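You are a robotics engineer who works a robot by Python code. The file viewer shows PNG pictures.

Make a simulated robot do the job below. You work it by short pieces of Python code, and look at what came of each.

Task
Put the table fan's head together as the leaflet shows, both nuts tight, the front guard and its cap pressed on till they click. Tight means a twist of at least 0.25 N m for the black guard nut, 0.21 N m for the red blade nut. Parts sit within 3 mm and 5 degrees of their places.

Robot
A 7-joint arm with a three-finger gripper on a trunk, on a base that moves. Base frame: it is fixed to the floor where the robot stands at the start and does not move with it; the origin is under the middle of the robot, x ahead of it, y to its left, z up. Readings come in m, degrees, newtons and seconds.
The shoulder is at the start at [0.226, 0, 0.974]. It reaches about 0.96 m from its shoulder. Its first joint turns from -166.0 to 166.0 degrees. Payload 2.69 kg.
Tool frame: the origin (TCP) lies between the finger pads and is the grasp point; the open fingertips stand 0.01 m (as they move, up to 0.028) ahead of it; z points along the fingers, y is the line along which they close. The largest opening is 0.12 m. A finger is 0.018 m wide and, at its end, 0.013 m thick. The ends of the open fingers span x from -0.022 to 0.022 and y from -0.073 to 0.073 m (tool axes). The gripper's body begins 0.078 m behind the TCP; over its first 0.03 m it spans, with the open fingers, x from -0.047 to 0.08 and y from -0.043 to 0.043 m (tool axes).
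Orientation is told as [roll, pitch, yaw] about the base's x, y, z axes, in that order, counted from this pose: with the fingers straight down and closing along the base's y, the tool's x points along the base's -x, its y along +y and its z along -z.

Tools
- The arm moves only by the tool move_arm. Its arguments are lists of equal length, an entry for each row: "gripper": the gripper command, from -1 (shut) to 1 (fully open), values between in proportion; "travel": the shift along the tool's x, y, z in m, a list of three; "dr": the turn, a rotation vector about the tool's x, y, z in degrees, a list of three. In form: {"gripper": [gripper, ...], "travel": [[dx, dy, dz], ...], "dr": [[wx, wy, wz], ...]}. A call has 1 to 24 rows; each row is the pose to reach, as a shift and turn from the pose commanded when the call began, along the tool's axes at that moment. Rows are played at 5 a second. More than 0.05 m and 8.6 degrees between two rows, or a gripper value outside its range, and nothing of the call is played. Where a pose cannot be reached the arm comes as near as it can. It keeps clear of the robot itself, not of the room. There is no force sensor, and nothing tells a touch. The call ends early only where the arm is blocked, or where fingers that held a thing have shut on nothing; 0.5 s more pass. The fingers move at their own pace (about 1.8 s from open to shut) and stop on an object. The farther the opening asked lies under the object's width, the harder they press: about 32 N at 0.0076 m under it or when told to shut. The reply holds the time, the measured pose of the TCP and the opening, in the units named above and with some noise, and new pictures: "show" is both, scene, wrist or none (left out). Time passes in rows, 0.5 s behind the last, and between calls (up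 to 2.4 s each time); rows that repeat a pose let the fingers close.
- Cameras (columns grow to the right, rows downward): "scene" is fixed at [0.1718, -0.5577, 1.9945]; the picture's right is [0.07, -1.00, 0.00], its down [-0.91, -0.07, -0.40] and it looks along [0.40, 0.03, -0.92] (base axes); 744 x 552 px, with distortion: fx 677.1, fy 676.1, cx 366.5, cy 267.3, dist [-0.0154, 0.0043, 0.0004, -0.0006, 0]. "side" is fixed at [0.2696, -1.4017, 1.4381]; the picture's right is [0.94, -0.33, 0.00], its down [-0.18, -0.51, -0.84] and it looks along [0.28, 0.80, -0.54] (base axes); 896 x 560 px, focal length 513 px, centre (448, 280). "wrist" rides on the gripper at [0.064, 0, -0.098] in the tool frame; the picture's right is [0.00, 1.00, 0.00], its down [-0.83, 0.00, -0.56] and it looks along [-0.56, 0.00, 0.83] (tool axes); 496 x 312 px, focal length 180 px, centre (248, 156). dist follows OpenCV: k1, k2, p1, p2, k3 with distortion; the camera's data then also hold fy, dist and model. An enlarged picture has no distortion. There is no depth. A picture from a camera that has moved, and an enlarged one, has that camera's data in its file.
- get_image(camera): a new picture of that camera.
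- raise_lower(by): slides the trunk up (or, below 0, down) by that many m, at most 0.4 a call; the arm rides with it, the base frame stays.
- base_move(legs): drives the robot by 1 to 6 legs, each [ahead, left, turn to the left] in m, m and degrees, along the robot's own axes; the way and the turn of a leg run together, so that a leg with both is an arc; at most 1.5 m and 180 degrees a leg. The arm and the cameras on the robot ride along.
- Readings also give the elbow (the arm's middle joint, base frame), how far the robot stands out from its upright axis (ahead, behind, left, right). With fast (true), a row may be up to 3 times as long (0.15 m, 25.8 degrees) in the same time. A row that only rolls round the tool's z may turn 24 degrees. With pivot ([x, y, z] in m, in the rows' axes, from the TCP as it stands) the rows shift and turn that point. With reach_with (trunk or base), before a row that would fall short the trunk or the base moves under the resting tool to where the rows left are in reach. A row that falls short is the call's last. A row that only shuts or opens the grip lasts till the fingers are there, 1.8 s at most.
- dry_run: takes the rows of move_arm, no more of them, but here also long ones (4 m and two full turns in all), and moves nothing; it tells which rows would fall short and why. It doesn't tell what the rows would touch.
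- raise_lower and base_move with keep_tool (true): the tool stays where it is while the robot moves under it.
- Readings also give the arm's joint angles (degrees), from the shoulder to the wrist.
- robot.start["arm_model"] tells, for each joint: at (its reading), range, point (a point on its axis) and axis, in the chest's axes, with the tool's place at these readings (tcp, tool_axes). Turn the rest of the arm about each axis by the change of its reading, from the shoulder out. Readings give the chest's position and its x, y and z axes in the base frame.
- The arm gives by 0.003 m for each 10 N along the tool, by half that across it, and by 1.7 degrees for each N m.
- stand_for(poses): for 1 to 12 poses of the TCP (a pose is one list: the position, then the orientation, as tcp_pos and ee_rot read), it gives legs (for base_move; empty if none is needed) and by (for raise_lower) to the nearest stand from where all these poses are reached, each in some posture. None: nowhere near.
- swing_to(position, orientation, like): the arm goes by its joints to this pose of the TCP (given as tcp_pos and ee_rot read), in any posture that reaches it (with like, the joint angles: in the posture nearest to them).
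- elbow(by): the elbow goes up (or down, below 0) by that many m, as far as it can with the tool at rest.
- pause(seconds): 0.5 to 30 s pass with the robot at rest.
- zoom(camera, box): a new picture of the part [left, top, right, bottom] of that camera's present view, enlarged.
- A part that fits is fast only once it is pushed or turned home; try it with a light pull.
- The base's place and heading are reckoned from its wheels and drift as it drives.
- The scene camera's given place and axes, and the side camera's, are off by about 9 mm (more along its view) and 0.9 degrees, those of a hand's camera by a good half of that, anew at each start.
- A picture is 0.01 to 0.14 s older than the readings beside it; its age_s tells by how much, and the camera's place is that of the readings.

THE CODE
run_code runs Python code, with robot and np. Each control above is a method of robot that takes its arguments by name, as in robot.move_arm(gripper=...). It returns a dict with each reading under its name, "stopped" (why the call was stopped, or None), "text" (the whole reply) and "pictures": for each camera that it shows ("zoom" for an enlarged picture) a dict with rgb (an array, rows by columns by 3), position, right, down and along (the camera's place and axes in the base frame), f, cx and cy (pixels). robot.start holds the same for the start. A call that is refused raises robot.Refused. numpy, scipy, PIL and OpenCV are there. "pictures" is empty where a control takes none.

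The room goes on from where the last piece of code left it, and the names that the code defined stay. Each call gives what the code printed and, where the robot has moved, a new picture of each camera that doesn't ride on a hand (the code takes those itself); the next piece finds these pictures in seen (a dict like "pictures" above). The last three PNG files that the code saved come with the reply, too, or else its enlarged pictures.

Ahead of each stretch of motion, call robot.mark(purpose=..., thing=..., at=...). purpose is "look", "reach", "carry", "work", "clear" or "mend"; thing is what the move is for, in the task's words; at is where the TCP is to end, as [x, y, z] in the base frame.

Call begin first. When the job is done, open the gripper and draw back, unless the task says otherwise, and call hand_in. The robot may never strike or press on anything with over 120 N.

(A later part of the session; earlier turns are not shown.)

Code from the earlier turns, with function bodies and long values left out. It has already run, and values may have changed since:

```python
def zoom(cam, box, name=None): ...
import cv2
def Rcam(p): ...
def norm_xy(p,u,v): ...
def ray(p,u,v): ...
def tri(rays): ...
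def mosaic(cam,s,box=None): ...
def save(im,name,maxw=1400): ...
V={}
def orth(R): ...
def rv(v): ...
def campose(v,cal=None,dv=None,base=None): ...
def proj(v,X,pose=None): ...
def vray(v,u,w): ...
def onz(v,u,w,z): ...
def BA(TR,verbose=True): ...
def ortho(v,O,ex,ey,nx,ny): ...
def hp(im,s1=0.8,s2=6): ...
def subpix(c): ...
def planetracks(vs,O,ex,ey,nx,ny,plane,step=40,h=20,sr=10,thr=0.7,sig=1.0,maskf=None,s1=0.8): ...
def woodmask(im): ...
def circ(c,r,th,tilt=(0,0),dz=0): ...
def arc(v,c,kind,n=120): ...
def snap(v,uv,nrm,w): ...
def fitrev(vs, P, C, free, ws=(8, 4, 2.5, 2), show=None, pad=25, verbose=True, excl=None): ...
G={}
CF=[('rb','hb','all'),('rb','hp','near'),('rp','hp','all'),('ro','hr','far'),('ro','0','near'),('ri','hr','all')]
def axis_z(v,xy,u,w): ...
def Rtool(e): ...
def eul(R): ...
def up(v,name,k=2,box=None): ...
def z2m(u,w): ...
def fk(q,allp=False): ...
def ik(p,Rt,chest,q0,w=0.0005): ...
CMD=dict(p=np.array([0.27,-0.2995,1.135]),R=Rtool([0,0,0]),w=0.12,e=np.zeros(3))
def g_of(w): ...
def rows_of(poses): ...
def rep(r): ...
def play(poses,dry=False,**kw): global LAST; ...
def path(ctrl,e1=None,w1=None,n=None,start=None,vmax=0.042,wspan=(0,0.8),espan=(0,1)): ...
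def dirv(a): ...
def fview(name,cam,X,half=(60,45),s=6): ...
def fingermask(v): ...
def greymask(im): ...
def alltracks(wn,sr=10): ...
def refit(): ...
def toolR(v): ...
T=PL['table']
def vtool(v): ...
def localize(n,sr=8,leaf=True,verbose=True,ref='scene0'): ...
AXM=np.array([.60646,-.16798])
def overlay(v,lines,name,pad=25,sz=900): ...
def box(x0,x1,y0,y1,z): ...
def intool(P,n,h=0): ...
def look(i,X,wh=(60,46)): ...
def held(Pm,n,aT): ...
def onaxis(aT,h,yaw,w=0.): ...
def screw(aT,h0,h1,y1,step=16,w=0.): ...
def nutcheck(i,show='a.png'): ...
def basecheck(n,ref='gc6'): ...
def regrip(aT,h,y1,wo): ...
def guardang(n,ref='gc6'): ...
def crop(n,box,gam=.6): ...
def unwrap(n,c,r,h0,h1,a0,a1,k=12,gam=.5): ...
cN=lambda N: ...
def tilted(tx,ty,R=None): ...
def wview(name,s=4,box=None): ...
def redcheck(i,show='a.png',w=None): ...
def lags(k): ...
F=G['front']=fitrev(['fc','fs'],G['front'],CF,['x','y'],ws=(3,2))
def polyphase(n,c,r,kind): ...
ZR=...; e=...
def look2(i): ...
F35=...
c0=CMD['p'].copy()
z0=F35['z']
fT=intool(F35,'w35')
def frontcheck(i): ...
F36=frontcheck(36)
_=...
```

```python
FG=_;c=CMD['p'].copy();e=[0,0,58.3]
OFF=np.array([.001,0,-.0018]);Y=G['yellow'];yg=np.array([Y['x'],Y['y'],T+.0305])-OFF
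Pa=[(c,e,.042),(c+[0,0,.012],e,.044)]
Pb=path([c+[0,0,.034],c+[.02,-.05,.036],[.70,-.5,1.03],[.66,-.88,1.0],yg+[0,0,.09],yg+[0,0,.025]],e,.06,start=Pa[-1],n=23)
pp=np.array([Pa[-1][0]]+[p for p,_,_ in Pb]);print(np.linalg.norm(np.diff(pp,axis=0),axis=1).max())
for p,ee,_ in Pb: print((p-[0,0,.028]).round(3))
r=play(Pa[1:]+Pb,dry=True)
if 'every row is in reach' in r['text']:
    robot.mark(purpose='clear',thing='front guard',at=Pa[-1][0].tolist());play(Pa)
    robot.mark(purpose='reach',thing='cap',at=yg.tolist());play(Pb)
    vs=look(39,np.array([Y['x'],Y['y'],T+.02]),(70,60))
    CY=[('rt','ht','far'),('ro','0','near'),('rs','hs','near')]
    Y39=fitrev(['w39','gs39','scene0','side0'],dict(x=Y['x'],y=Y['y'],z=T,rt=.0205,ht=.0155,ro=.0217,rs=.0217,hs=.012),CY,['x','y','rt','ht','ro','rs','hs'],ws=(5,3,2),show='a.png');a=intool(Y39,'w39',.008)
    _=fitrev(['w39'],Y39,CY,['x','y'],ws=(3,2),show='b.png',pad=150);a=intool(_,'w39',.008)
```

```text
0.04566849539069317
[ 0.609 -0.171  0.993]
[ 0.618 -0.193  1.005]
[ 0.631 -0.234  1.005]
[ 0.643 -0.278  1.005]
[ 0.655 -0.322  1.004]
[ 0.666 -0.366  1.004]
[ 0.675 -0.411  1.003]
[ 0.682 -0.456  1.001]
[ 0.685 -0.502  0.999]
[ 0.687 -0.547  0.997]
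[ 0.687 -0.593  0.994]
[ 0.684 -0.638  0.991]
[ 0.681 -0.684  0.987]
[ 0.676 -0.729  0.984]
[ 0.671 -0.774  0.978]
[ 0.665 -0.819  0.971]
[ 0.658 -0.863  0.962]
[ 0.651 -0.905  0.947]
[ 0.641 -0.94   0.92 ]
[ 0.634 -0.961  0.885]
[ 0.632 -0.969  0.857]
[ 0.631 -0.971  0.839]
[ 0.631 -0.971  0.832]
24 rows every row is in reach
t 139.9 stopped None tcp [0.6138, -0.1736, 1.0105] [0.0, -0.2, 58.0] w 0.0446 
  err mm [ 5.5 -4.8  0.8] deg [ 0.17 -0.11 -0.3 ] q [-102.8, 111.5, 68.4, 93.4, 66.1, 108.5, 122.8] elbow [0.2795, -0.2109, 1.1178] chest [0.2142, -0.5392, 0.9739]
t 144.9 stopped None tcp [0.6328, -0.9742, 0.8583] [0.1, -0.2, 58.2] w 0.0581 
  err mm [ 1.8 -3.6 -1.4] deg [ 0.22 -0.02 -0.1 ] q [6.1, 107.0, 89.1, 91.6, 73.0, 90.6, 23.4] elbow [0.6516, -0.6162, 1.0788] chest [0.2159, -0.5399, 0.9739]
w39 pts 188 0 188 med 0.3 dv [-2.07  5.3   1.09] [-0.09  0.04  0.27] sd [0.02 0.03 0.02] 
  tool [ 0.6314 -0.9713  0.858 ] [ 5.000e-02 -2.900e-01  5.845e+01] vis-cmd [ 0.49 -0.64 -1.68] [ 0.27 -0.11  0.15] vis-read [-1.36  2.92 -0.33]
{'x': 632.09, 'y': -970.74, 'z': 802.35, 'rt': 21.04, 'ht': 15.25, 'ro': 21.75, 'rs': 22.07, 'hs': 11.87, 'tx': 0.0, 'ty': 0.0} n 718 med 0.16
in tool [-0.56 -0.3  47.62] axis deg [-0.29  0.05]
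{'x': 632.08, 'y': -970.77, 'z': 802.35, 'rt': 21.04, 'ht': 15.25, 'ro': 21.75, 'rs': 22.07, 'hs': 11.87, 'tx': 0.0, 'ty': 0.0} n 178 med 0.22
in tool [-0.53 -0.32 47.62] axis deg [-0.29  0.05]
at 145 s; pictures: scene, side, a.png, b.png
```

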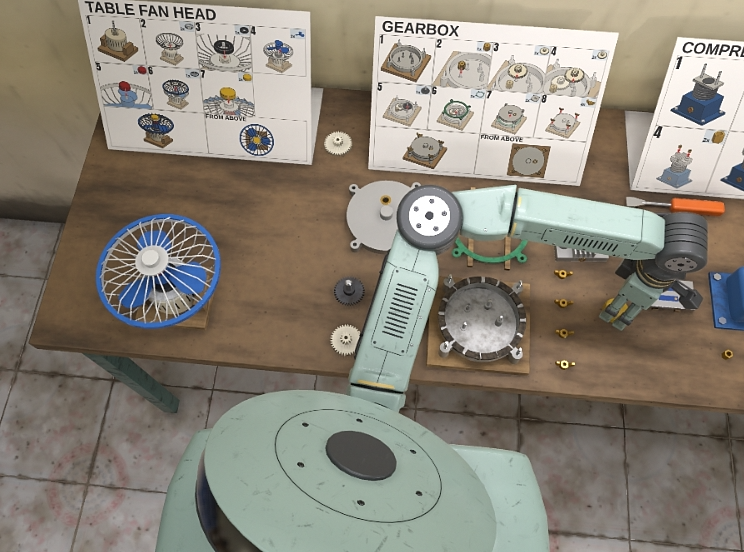

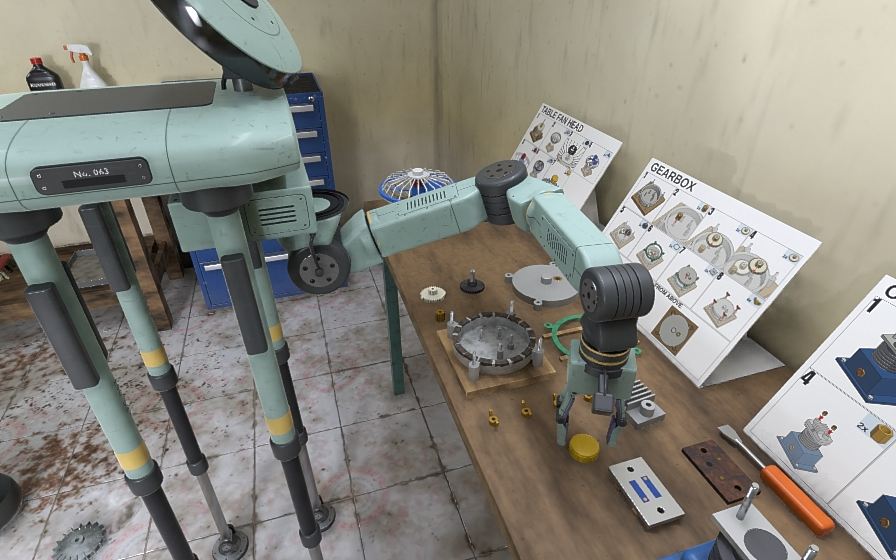

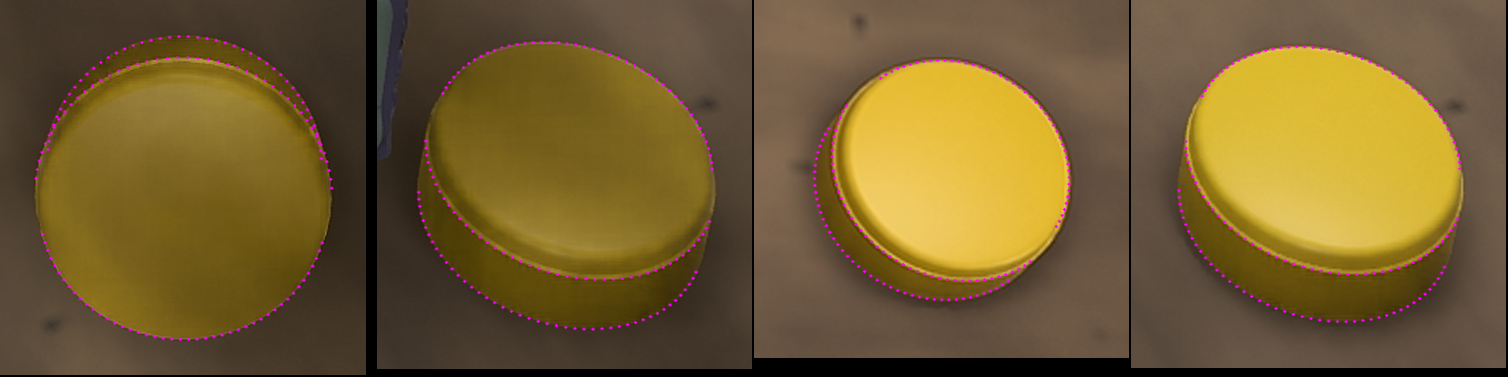

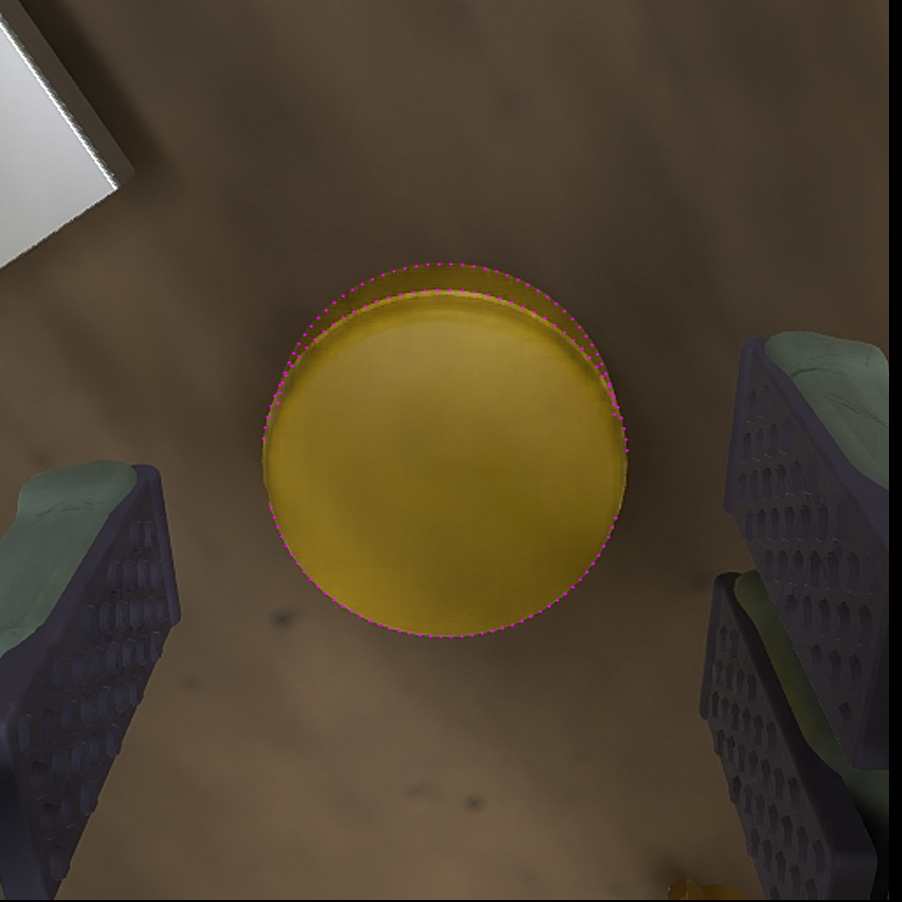

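```python
fview('mc','scene',[*AXM,T+.14],(78,70),5);fview('ms','side',[*AXM,T+.14],(60,46))
FG=fitrev(['mc','gs38'],FG,CF,['x','y','z','tx','ty'],ws=(3,2));FB=fitrev(['mc','gs38'],dict(FG,tx=0,ty=0),CF[:3],['x','y'],ws=(3,2))
tg=CMD['p']+CMD['R']@np.array([-.0004,-.0003,.0256])
Pp=path([tg],e,.054,n=4);Pp.append((tg,e,0.))
r=play(Pp)
wview('w40');localize('w40')
Y40=fitrev(['w40'],Y39,CY,['x','y'],ws=(6,3,2));yT=intool(Y40,'w40')
if .040<r['grip_width']<.046:
    BC=np.array([FB['x'],FB['y']]);ZP=FG['z']+FG['hp'];OFF=np.array([-.0018,0,.0015]);c=CMD['p'].copy()
    tg=np.array([*BC,ZP+.012+.006])-Rtool(e)@yT-OFF
    Pp=path([c+[0,0,.09],[.67,-.80,1.02],[.70,-.5,1.04],tg+[0.01,-.03,.026],tg+[0,0,.014],tg],e,n=24)
    pp=np.array([c]+[p for p,_,_ in Pp]);print(np.linalg.norm(np.diff(pp,axis=0),axis=1).max())
    for p,ee,_ in Pp: print((p-[0,0,.030]).round(3))
    r=play(Pp,dry=True)
save(V['mc'],'a.png')
```

```text
{'x': 606.99, 'y': -168.3, 'z': 925.14, 'rb': 14.05, 'hb': 53.95, 'rp': 27.03, 'hp': 43.12, 'ro': 103.58, 'ri': 95.75, 'hr': 9.09, 'tx': -0.04, 'ty': -0.05} n 976 med 0.27
{'x': 606.96, 'y': -168.24, 'z': 925.14, 'rb': 14.05, 'hb': 53.95, 'rp': 27.03, 'hp': 43.12, 'ro': 103.58, 'ri': 95.75, 'hr': 9.09, 'tx': 0.0, 'ty': 0.0} n 531 med 0.19
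t 147.3 stopped None tcp [0.6348, -0.9738, 0.8327] [0.0, -0.1, 58.2] w 0.0428 
  err mm [ 3.4 -3.3 -1.4] deg [ 0.09 -0.05 -0.1 ] q [5.8, 105.2, 90.9, 92.9, 74.8, 88.5, 22.9] elbow [0.6559, -0.613, 1.0698] chest [0.2159, -0.5399, 0.9739]
w40 pts 163 0 163 med 0.28 dv [-2.15  5.75  0.9 ] [-0.02  0.09  0.24] sd [0.02 0.03 0.02] 
  tool [ 0.6321 -0.9702  0.8326] [ 3.000e-02 -2.600e-01  5.844e+01] vis-cmd [ 0.7   0.26 -1.45] [ 0.24 -0.11  0.14] vis-read [-2.68  3.6  -0.09]
{'x': 631.56, 'y': -970.45, 'z': 802.35, 'rt': 21.04, 'ht': 15.25, 'ro': 21.75, 'rs': 22.07, 'hs': 11.87, 'tx': 0.0, 'ty': 0.0} n 173 med 0.33
in tool [ 0.65  0.34 30.25] axis deg [-0.26  0.03]
0.044156162136543775
[ 0.632 -0.97   0.816]
[ 0.632 -0.966  0.842]
[ 0.636 -0.951  0.88 ]
[ 0.642 -0.924  0.914]
[ 0.65  -0.889  0.94 ]
[ 0.658 -0.85   0.959]
[ 0.665 -0.809  0.974]
[ 0.671 -0.767  0.984]
[ 0.677 -0.724  0.992]
[ 0.682 -0.68   0.998]
[ 0.686 -0.636  1.001]
[ 0.689 -0.592  1.003]
[ 0.689 -0.548  1.006]
[ 0.687 -0.504  1.007]
[ 0.682 -0.46   1.009]
[ 0.675 -0.417  1.01 ]
[ 0.666 -0.374  1.01 ]
[ 0.655 -0.331  1.011]
[ 0.643 -0.288  1.01 ]
[ 0.632 -0.246  1.01 ]
[ 0.621 -0.207  1.008]
[ 0.613 -0.18   1.004]
[ 0.61  -0.169  0.992]
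[ 0.609 -0.168  0.985]
24 rows every row is in reach
at 147 s; pictures: scene, side, a.png
```

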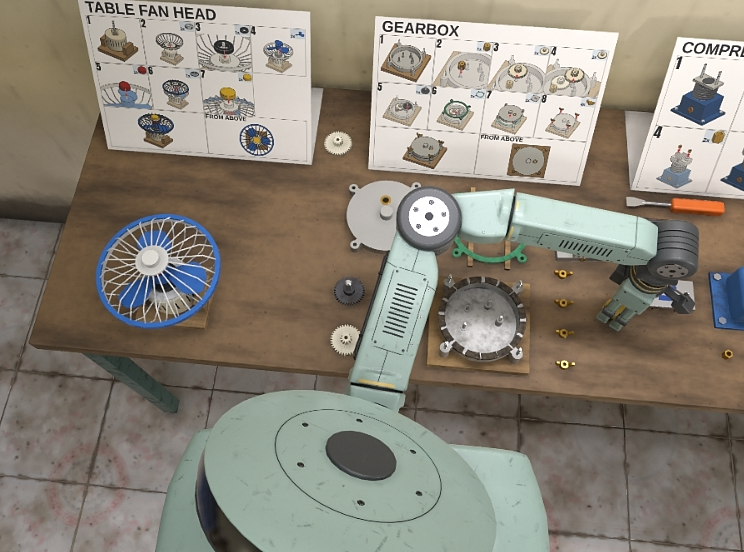

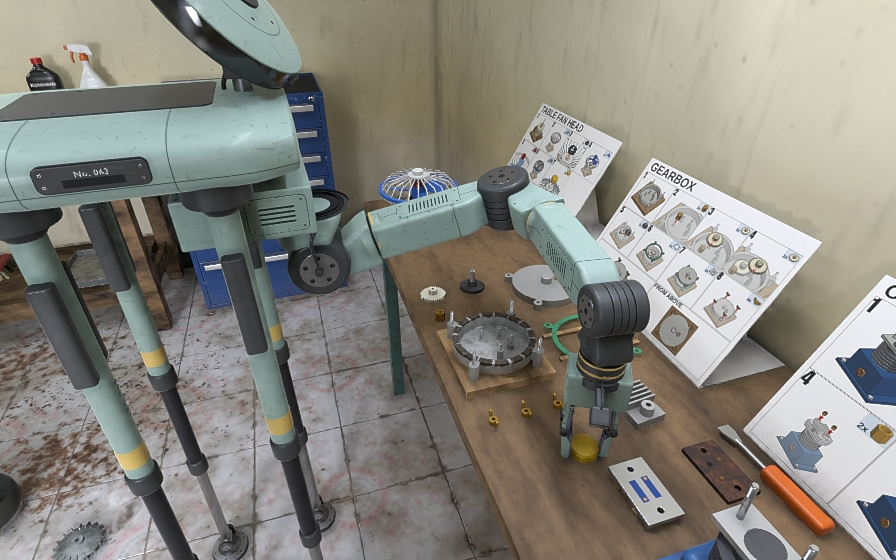

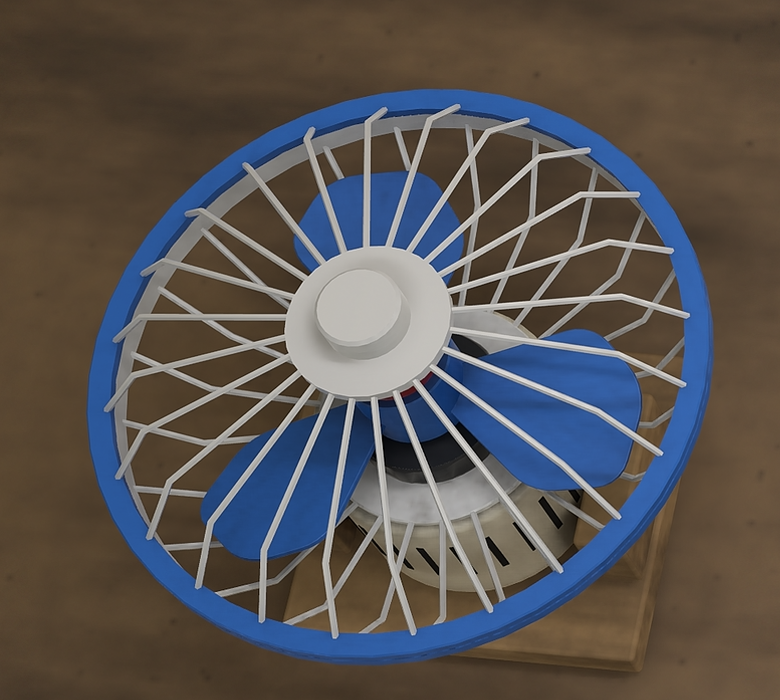

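```python
robot.mark(purpose='carry',thing='cap',at=(tg-[0,0,.012]).tolist())
play(Pp)
vs=look(41,np.array([*BC,ZP+.02]))
Y41=fitrev(vs,held(Y40,'w41',yT),CY,['x','y','z'],ws=(6,3,2),show='a.png',pad=60);intool(Y41,'w41');print('above plate',(Y41['z']-ZP)*1e3,BC)
_=fitrev(vs[1:],Y41,CY,['x','y','z'],ws=(3,2))
_=fitrev(['w41'],FG,[CF[2],CF[3],CF[5]],['x','y','z'],ws=(4,3,2),show='b.png')
```

```text
t 152.5 stopped None tcp [0.6155, -0.1721, 1.0159] [0.1, -0.2, 58.2] w 0.0428 
  err mm [ 6.1 -4.2  0.9] deg [ 0.22 -0.02 -0.1 ] q [-101.5, 110.1, 67.0, 92.5, 67.6, 110.6, 122.1] elbow [0.2787, -0.2107, 1.1118] chest [0.2159, -0.54, 0.9738]
w41 pts 61 1 101 med 0.12 dv [-9.06  7.41  0.87] [-0.18 -0.03  0.26] sd [0.1  0.23 0.16] 
  tool [ 0.6074 -0.1677  1.0157] [ 0.07 -0.23 58.39] vis-cmd [-2.01  0.16  0.73] [ 0.23 -0.06  0.09] vis-read [-8.12  4.39 -0.17]
{'x': 606.78, 'y': -167.97, 'z': 985.28, 'rt': 21.04, 'ht': 15.25, 'ro': 21.75, 'rs': 22.07, 'hs': 11.87, 'tx': 0.0, 'ty': 0.0} n 493 med 0.5
in tool [ 0.66  0.34 30.45] axis deg [-0.23  0.07]
above plate 17.025575309368325 [ 0.60696354 -0.16824436]
{'x': 606.8, 'y': -168.55, 'z': 985.45, 'rt': 21.04, 'ht': 15.25, 'ro': 21.75, 'rs': 22.07, 'hs': 11.87, 'tx': 0.0, 'ty': 0.0} n 327 med 0.28
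{'x': 606.76, 'y': -167.94, 'z': 925.45, 'rb': 14.05, 'hb': 53.95, 'rp': 27.03, 'hp': 43.12, 'ro': 103.58, 'ri': 95.75, 'hr': 9.09, 'tx': -0.04, 'ty': -0.05} n 192 med 0.41
at 153 s; pictures: scene, side, a.png, b.png
```

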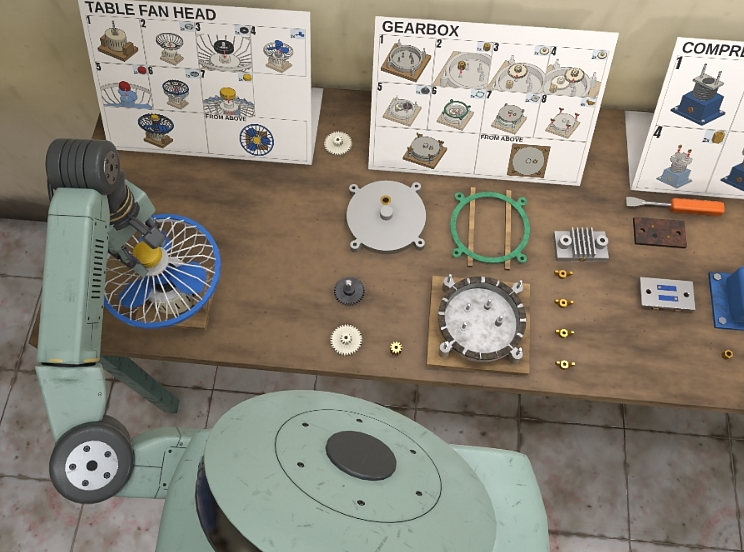

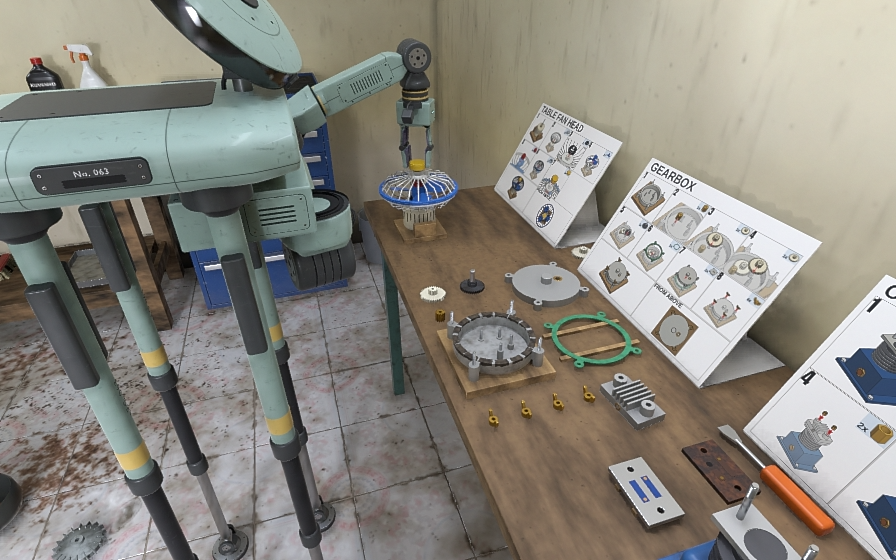

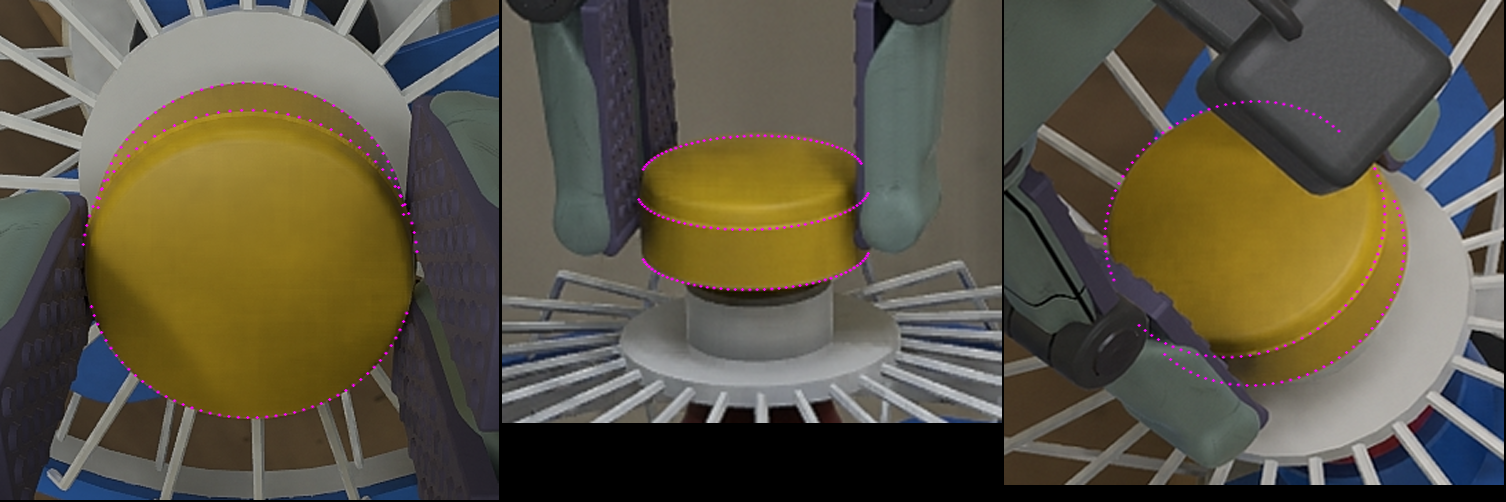

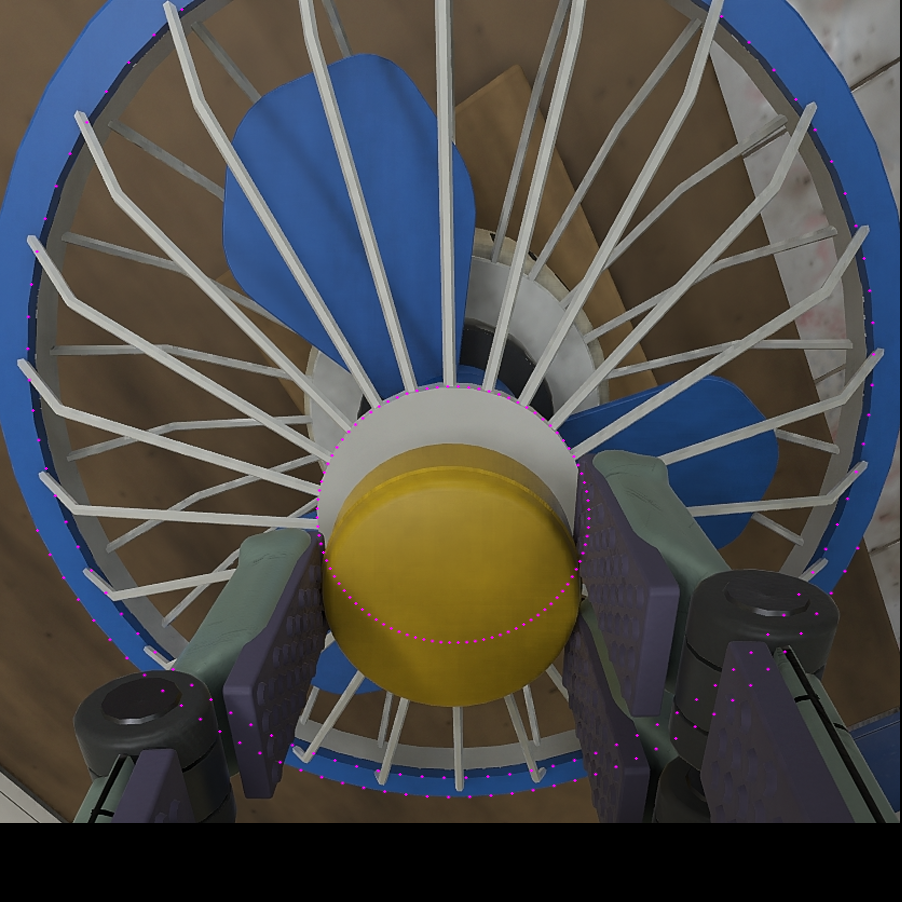

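```python
c0=CMD['p']+[.0001,.0001,0];z0=.98545;yT=intool(Y41,'w41')
robot.mark(purpose='work',thing='cap',at=(c0-[0,0,.017]).tolist())
r=play([(c0-[0,0,d],e,0) for d in(.003,.006,.010,.014,.017,.0205,.024)])
def capcheck(i):
    vs=look(i,np.array([*BC,ZP+.01]))
    N=fitrev(vs,held(Y40,vs[0],yT),CY,['x','y','z'],ws=(6,3,2),show='a.png',pad=60);a=intool(N,vs[0])
    N=fitrev(vs[1:],N,CY,['x','y','z'],ws=(3,2))
    print('above plate',round((N['z']-ZP)*1e3,2),'arm give mm',round((N['z']+a[2]-(z0+yT[2]+CMD['p'][2]-c0[2]))*1e3,2));return N
Y42=capcheck(42)
```

```text
in tool [ 0.66  0.34 30.45] axis deg [-0.23  0.07]
t 154.2 stopped None tcp [0.615, -0.1726, 0.9983] [-0.1, -0.5, 58.1] w 0.0428 
  err mm [ 5.5 -4.8  7.3] deg [ 0.37 -0.35 -0.2 ] q [-102.0, 108.6, 67.9, 94.6, 68.8, 109.1, 121.5] elbow [0.2792, -0.2029, 1.1023] chest [0.2154, -0.5403, 0.9742]
w42 pts 54 0 86 med 0.14 dv [-7.64  7.27  0.89] [-0.03 -0.04  0.31] sd [0.16 0.38 0.42] 
  tool [ 0.6075 -0.1679  0.9987] [-5.000e-02 -4.600e-01  5.842e+01] vis-cmd [-2.   -0.13  7.74] [ 0.36 -0.28  0.12] vis-read [-7.51  4.7   0.45]
{'x': 606.94, 'y': -168.19, 'z': 968.41, 'rt': 21.04, 'ht': 15.25, 'ro': 21.75, 'rs': 22.07, 'hs': 11.87, 'tx': 0.0, 'ty': 0.0} n 499 med 0.34
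in tool [ 0.78  0.34 30.33] axis deg [-0.46 -0.05]
{'x': 606.9, 'y': -168.35, 'z': 968.49, 'rt': 21.04, 'ht': 15.25, 'ro': 21.75, 'rs': 22.07, 'hs': 11.87, 'tx': 0.0, 'ty': 0.0} n 327 med 0.27
above plate 0.24 arm give mm 6.92
at 154 s; pictures: scene, side, a.png
```

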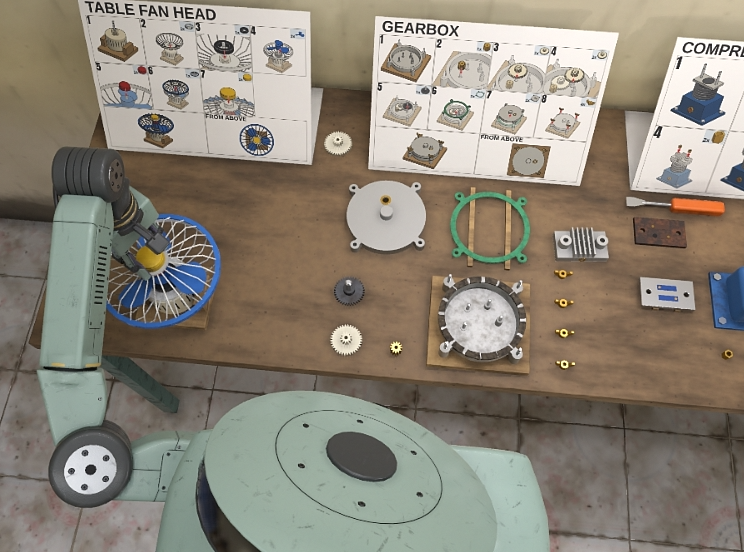

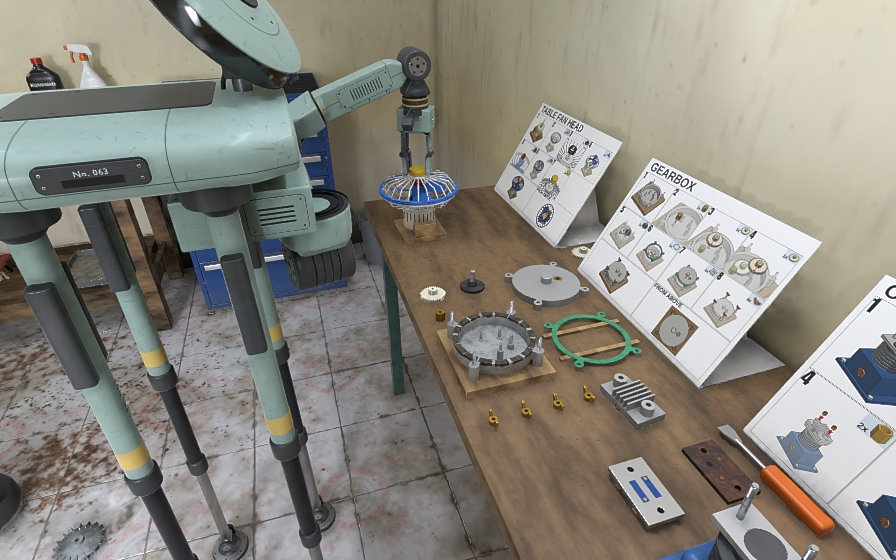

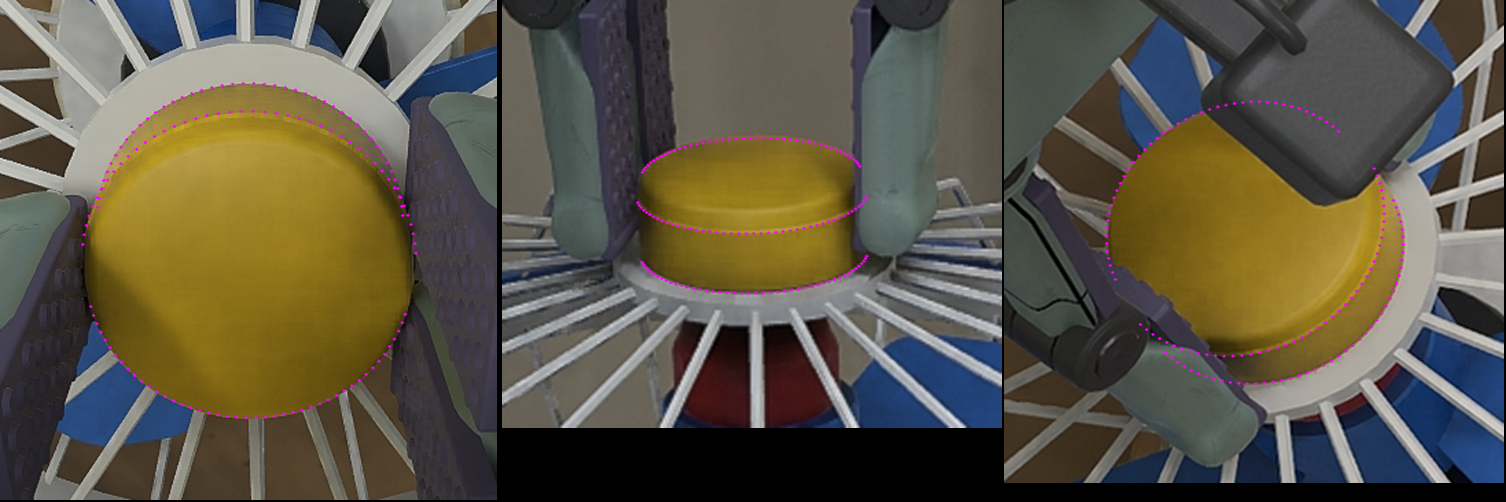

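```python
r=play([(c0-[0,0,d],e,0) for d in(.020,.0168,.0145)])
Y43=capcheck(43)
```

```text
t 155.0 stopped None tcp [0.6151, -0.1725, 0.9983] [0.0, -0.2, 58.1] w 0.0428 
  err mm [ 5.6 -4.7 -2.2] deg [ 0.17 -0.11 -0.2 ] q [-102.0, 108.7, 67.8, 94.4, 68.6, 109.3, 121.5] elbow [0.2792, -0.2029, 1.1023] chest [0.2161, -0.5398, 0.9734]
w43 pts 55 0 87 med 0.14 dv [-8.39  6.81 -0.02] [-0.13  0.01  0.19] sd [0.16 0.39 0.41] 
  tool [ 0.6075 -0.1676  0.9987] [-1.000e-02 -2.700e-01  5.838e+01] vis-cmd [-1.97  0.2  -1.85] [ 0.23 -0.16  0.08] vis-read [-7.58  4.93  0.36]
{'x': 606.91, 'y': -167.92, 'z': 968.39, 'rt': 21.04, 'ht': 15.25, 'ro': 21.75, 'rs': 22.07, 'hs': 11.87, 'tx': 0.0, 'ty': 0.0} n 497 med 0.42
in tool [ 0.76  0.34 30.26] axis deg [-0.27 -0.01]
{'x': 606.96, 'y': -168.33, 'z': 968.55, 'rt': 21.04, 'ht': 15.25, 'ro': 21.75, 'rs': 22.07, 'hs': 11.87, 'tx': 0.0, 'ty': 0.0} n 331 med 0.25
above plate 0.29 arm give mm -2.59
at 155 s; pictures: scene, side, a.png
```

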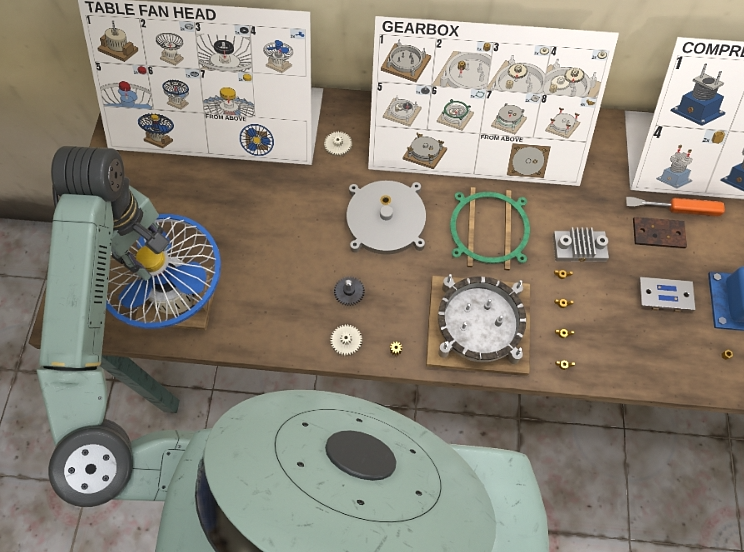

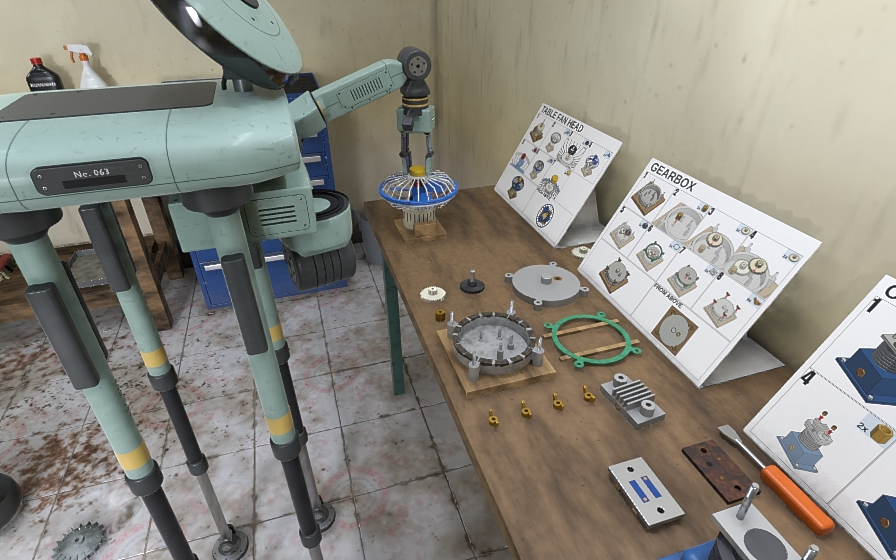

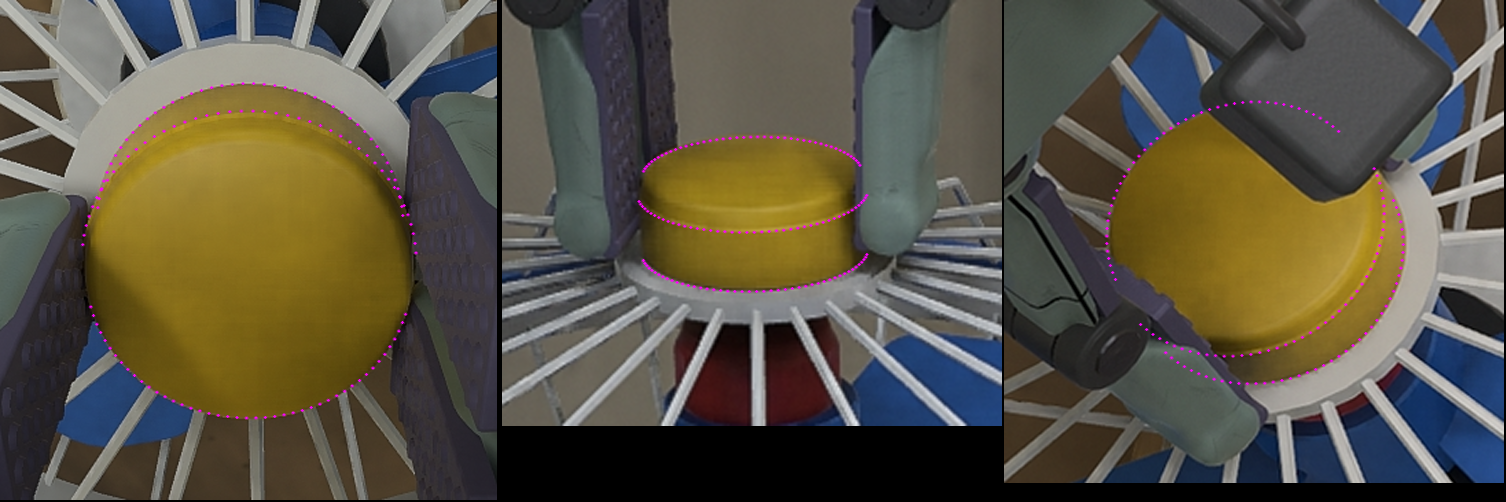

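```python
c=CMD['p'].copy()
Pa=[(c,e,.062),(c+[0,0,.014],e,.068)]
Pb=path([c+[0,0,.04],c+[.02,-.05,.042],[.69,-.50,1.07]],e,.12,start=Pa[-1])
for p,ee,w in Pb[:4]: print((p-[0,0,.028]).round(3),round(w,3))
r=play(Pa+Pb,dry=True)
if 'every row is in reach' in r['text']:
    robot.mark(purpose='clear',thing='cap',at=[.69,-.50,1.07]);play(Pa+Pb)
    fview('mc','scene',[*AXM,T+.12],(78,70),5);fview('ms','side',[*AXM,T+.11],(60,46))
    FE=fitrev(['mc','ms'],FG,CF[2:],['x','y','z','tx','ty'],ws=(3,2));YE=fitrev(['mc','ms'],Y43,CY,['x','y','z'],ws=(3,2))
    up(V['mc'],'a.png',1.4);up(V['ms'],'b.png',1.6)
    V['sceneE']=mosaic('scene',2,[40,0,744,420]);a=cv2.resize(V['scene0']['rgb'],V['sceneE']['rgb'].shape[1::-1],interpolation=cv2.INTER_AREA)
    save(cv2.addWeighted(a,.5,V['sceneE']['rgb'],.5,0),'c.png')
```

```text
[ 0.61  -0.169  0.997] 0.07
[ 0.616 -0.185  1.012] 0.074
[ 0.628 -0.221  1.016] 0.081
[ 0.637 -0.26   1.019] 0.088
14 rows every row is in reach
t 159.0 stopped None tcp [0.6966, -0.5044, 1.0694] [0.2, -0.4, 58.1] w 0.1199 
  err mm [ 6.6 -4.4 -0.6] deg [ 0.45 -0.04 -0.2 ] q [-66.9, 117.7, 58.2, 102.5, 53.9, 111.0, 70.9] elbow [0.4655, -0.2679, 1.1545] chest [0.2159, -0.5399, 0.9734]
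{'x': 606.97, 'y': -168.26, 'z': 925.11, 'rb': 14.05, 'hb': 53.95, 'rp': 27.03, 'hp': 43.12, 'ro': 103.58, 'ri': 95.75, 'hr': 9.09, 'tx': -0.0, 'ty': -0.04} n 560 med 0.35
{'x': 606.7, 'y': -168.43, 'z': 969.67, 'rt': 21.04, 'ht': 15.25, 'ro': 21.75, 'rs': 22.07, 'hs': 11.87, 'tx': 0.0, 'ty': 0.0} n 253 med 0.32
at 159 s; pictures: scene, side, a.png, b.png, c.png
```

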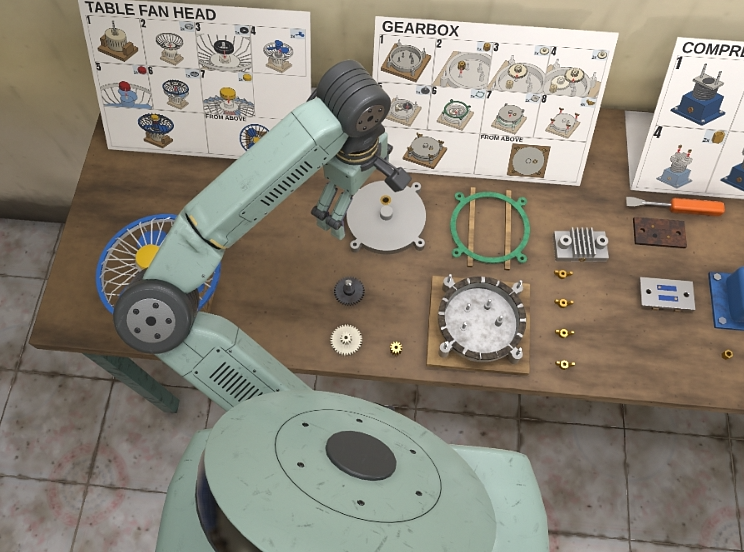

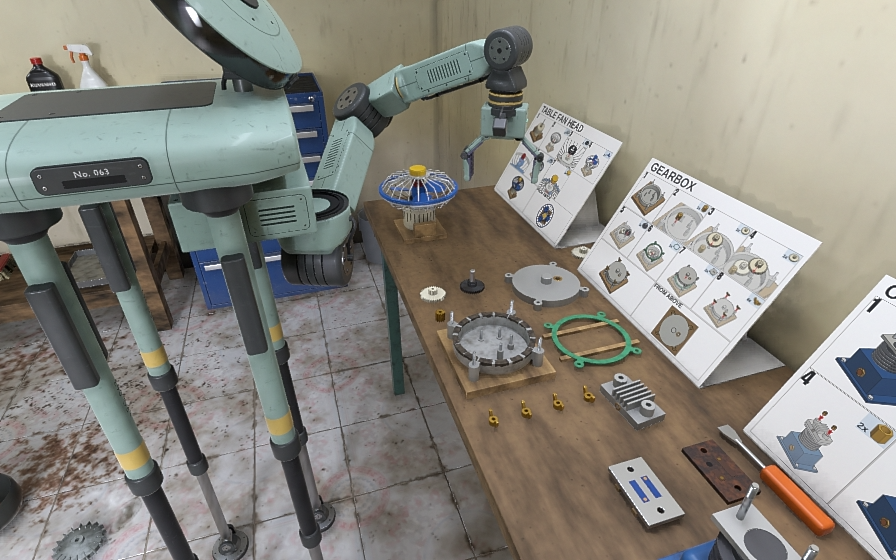

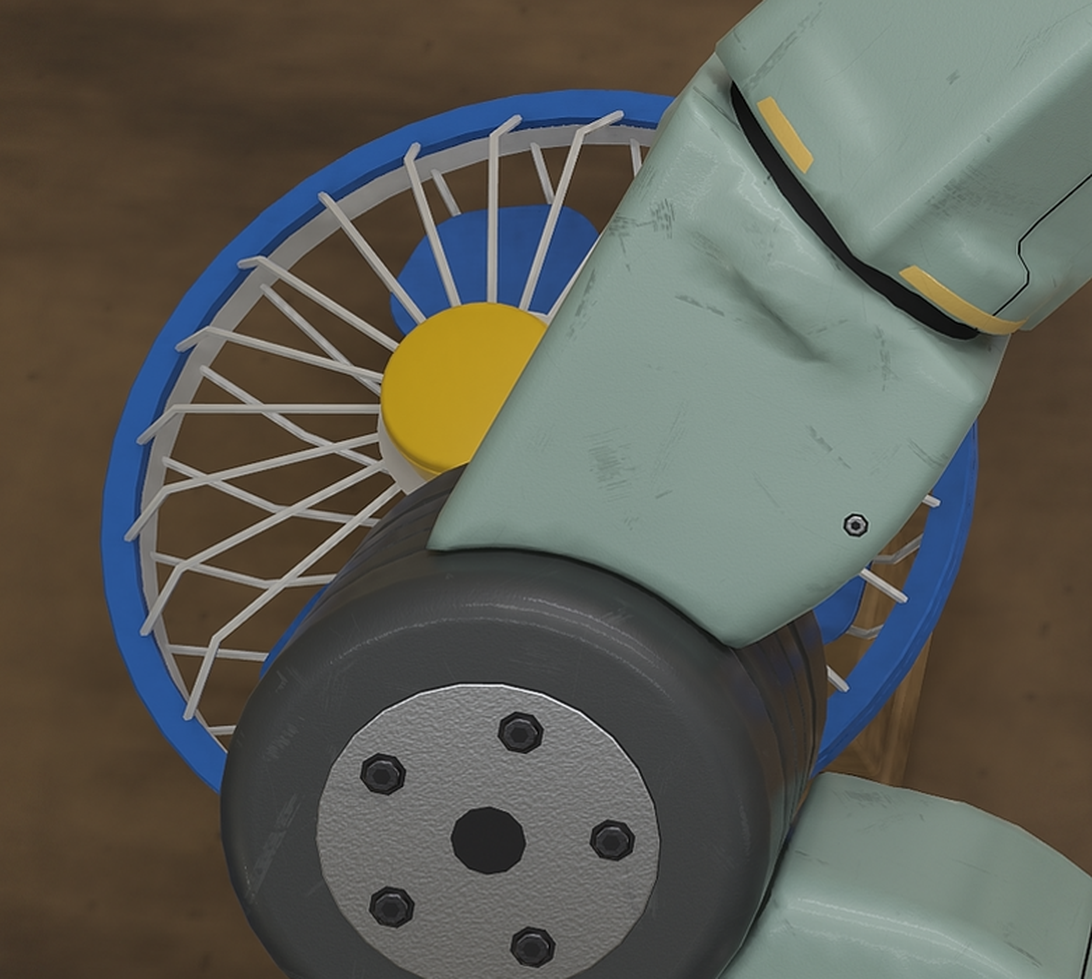

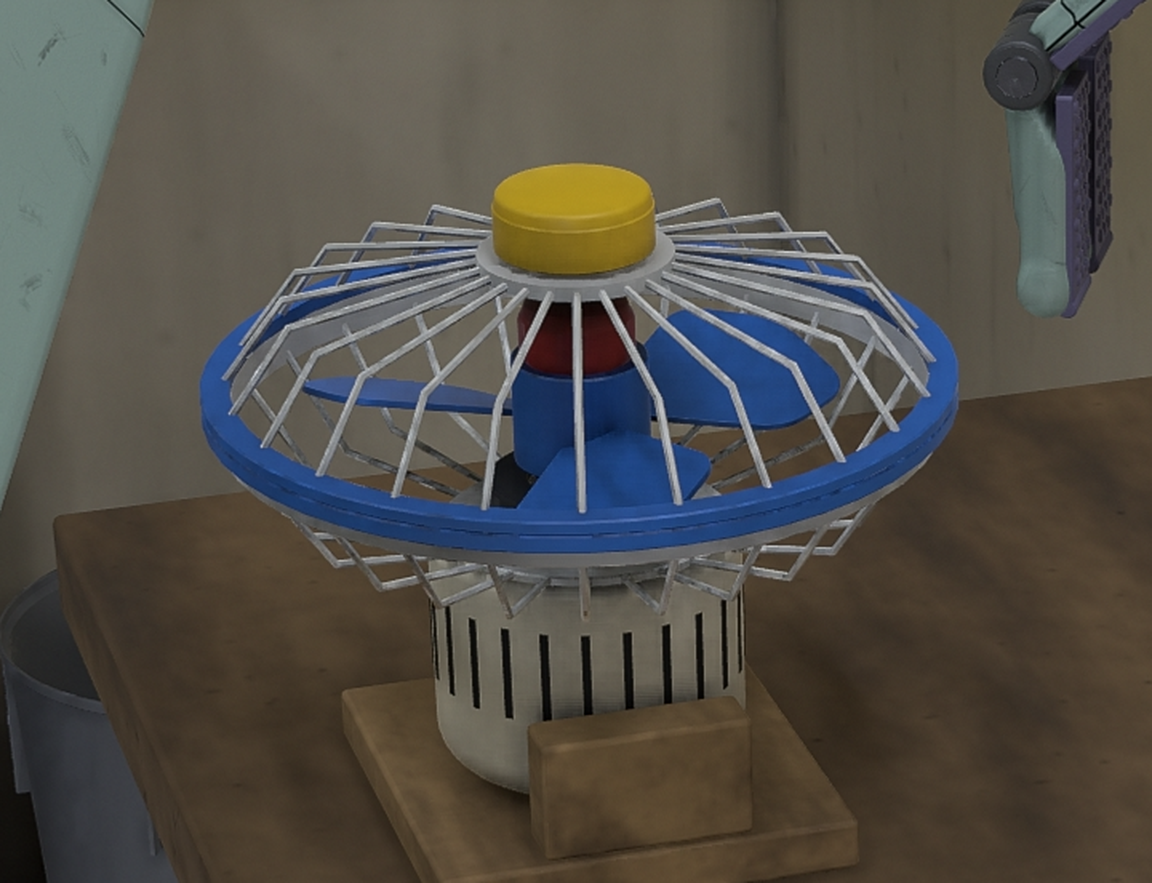

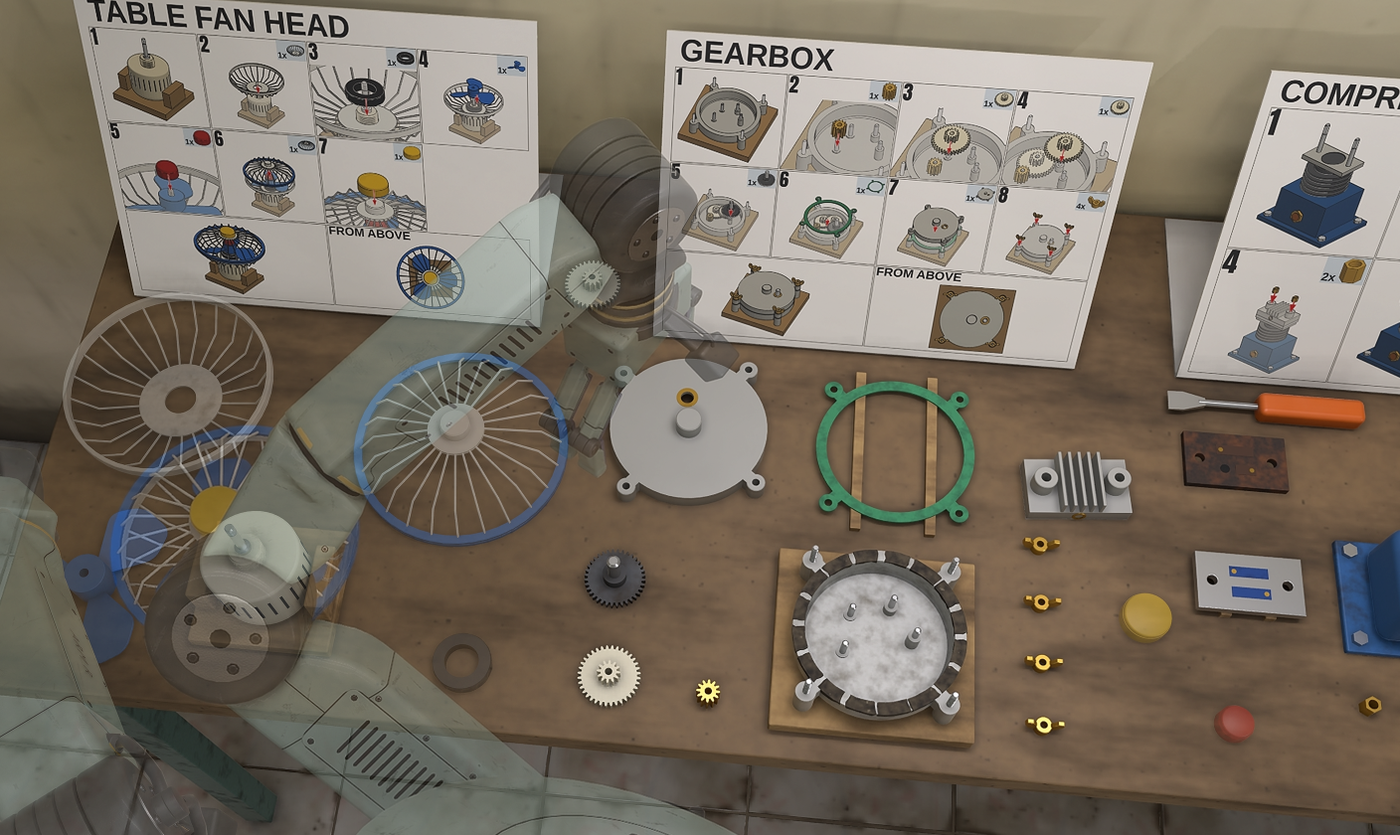

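```python
ims=[]
for n in('gs42','gs43','ms'):
    v=V[n];th=arc(v,BC,'near')
    ims.append(overlay(v,[(circ([*BC,ZP],.02175,th),(255,0,0)),(circ([*BC,ZP+.01525],.021,th+np.pi),(255,0,0)),(circ([*BC,ZP],.027,th),(0,255,0))],None,pad=12,sz=520))
    _=fitrev([n],Y43,CY,['z'],ws=(5,3,2));_=fitrev([n],_,CY,['z','x','tx','ty'],ws=(2,1.5))
h=min(i.shape[0] for i in ims);save(np.hstack([i[:h] for i in ims]),'a.png',1600)
wview('w44',5);localize('w44');save(V['w44'],'b.png')
```

```text
{'x': 606.96, 'y': -168.33, 'z': 968.48, 'rt': 21.04, 'ht': 15.25, 'ro': 21.75, 'rs': 22.07, 'hs': 11.87, 'tx': 0.0, 'ty': 0.0} n 177 med 0.31
{'x': 606.77, 'y': -168.33, 'z': 968.57, 'rt': 21.04, 'ht': 15.25, 'ro': 21.75, 'rs': 22.07, 'hs': 11.87, 'tx': 0.46, 'ty': 0.06} n 174 med 0.21
{'x': 606.96, 'y': -168.33, 'z': 968.54, 'rt': 21.04, 'ht': 15.25, 'ro': 21.75, 'rs': 22.07, 'hs': 11.87, 'tx': 0.0, 'ty': 0.0} n 177 med 0.26
{'x': 606.84, 'y': -168.33, 'z': 968.6, 'rt': 21.04, 'ht': 15.25, 'ro': 21.75, 'rs': 22.07, 'hs': 11.87, 'tx': 0.34, 'ty': 0.13} n 174 med 0.23
{'x': 606.96, 'y': -168.33, 'z': 969.81, 'rt': 21.04, 'ht': 15.25, 'ro': 21.75, 'rs': 22.07, 'hs': 11.87, 'tx': 0.0, 'ty': 0.0} n 178 med 0.49
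{'x': 606.83, 'y': -168.33, 'z': 969.85, 'rt': 21.04, 'ht': 15.25, 'ro': 21.75, 'rs': 22.07, 'hs': 11.87, 'tx': 0.81, 'ty': -0.18} n 179 med 0.15
w44 pts 404 0 478 med 0.15 dv [-5.52  6.05  0.35] [-0.05  0.04  0.28] sd [0.05 0.04 0.03] 
  tool [ 0.6902 -0.5005  1.0699] [ 0.14 -0.42 58.35] vis-cmd [ 0.16 -0.48 -0.07] [ 0.43 -0.1   0.05] vis-read [-6.44  3.92  0.53]
at 159 s; pictures: a.png, b.png
```

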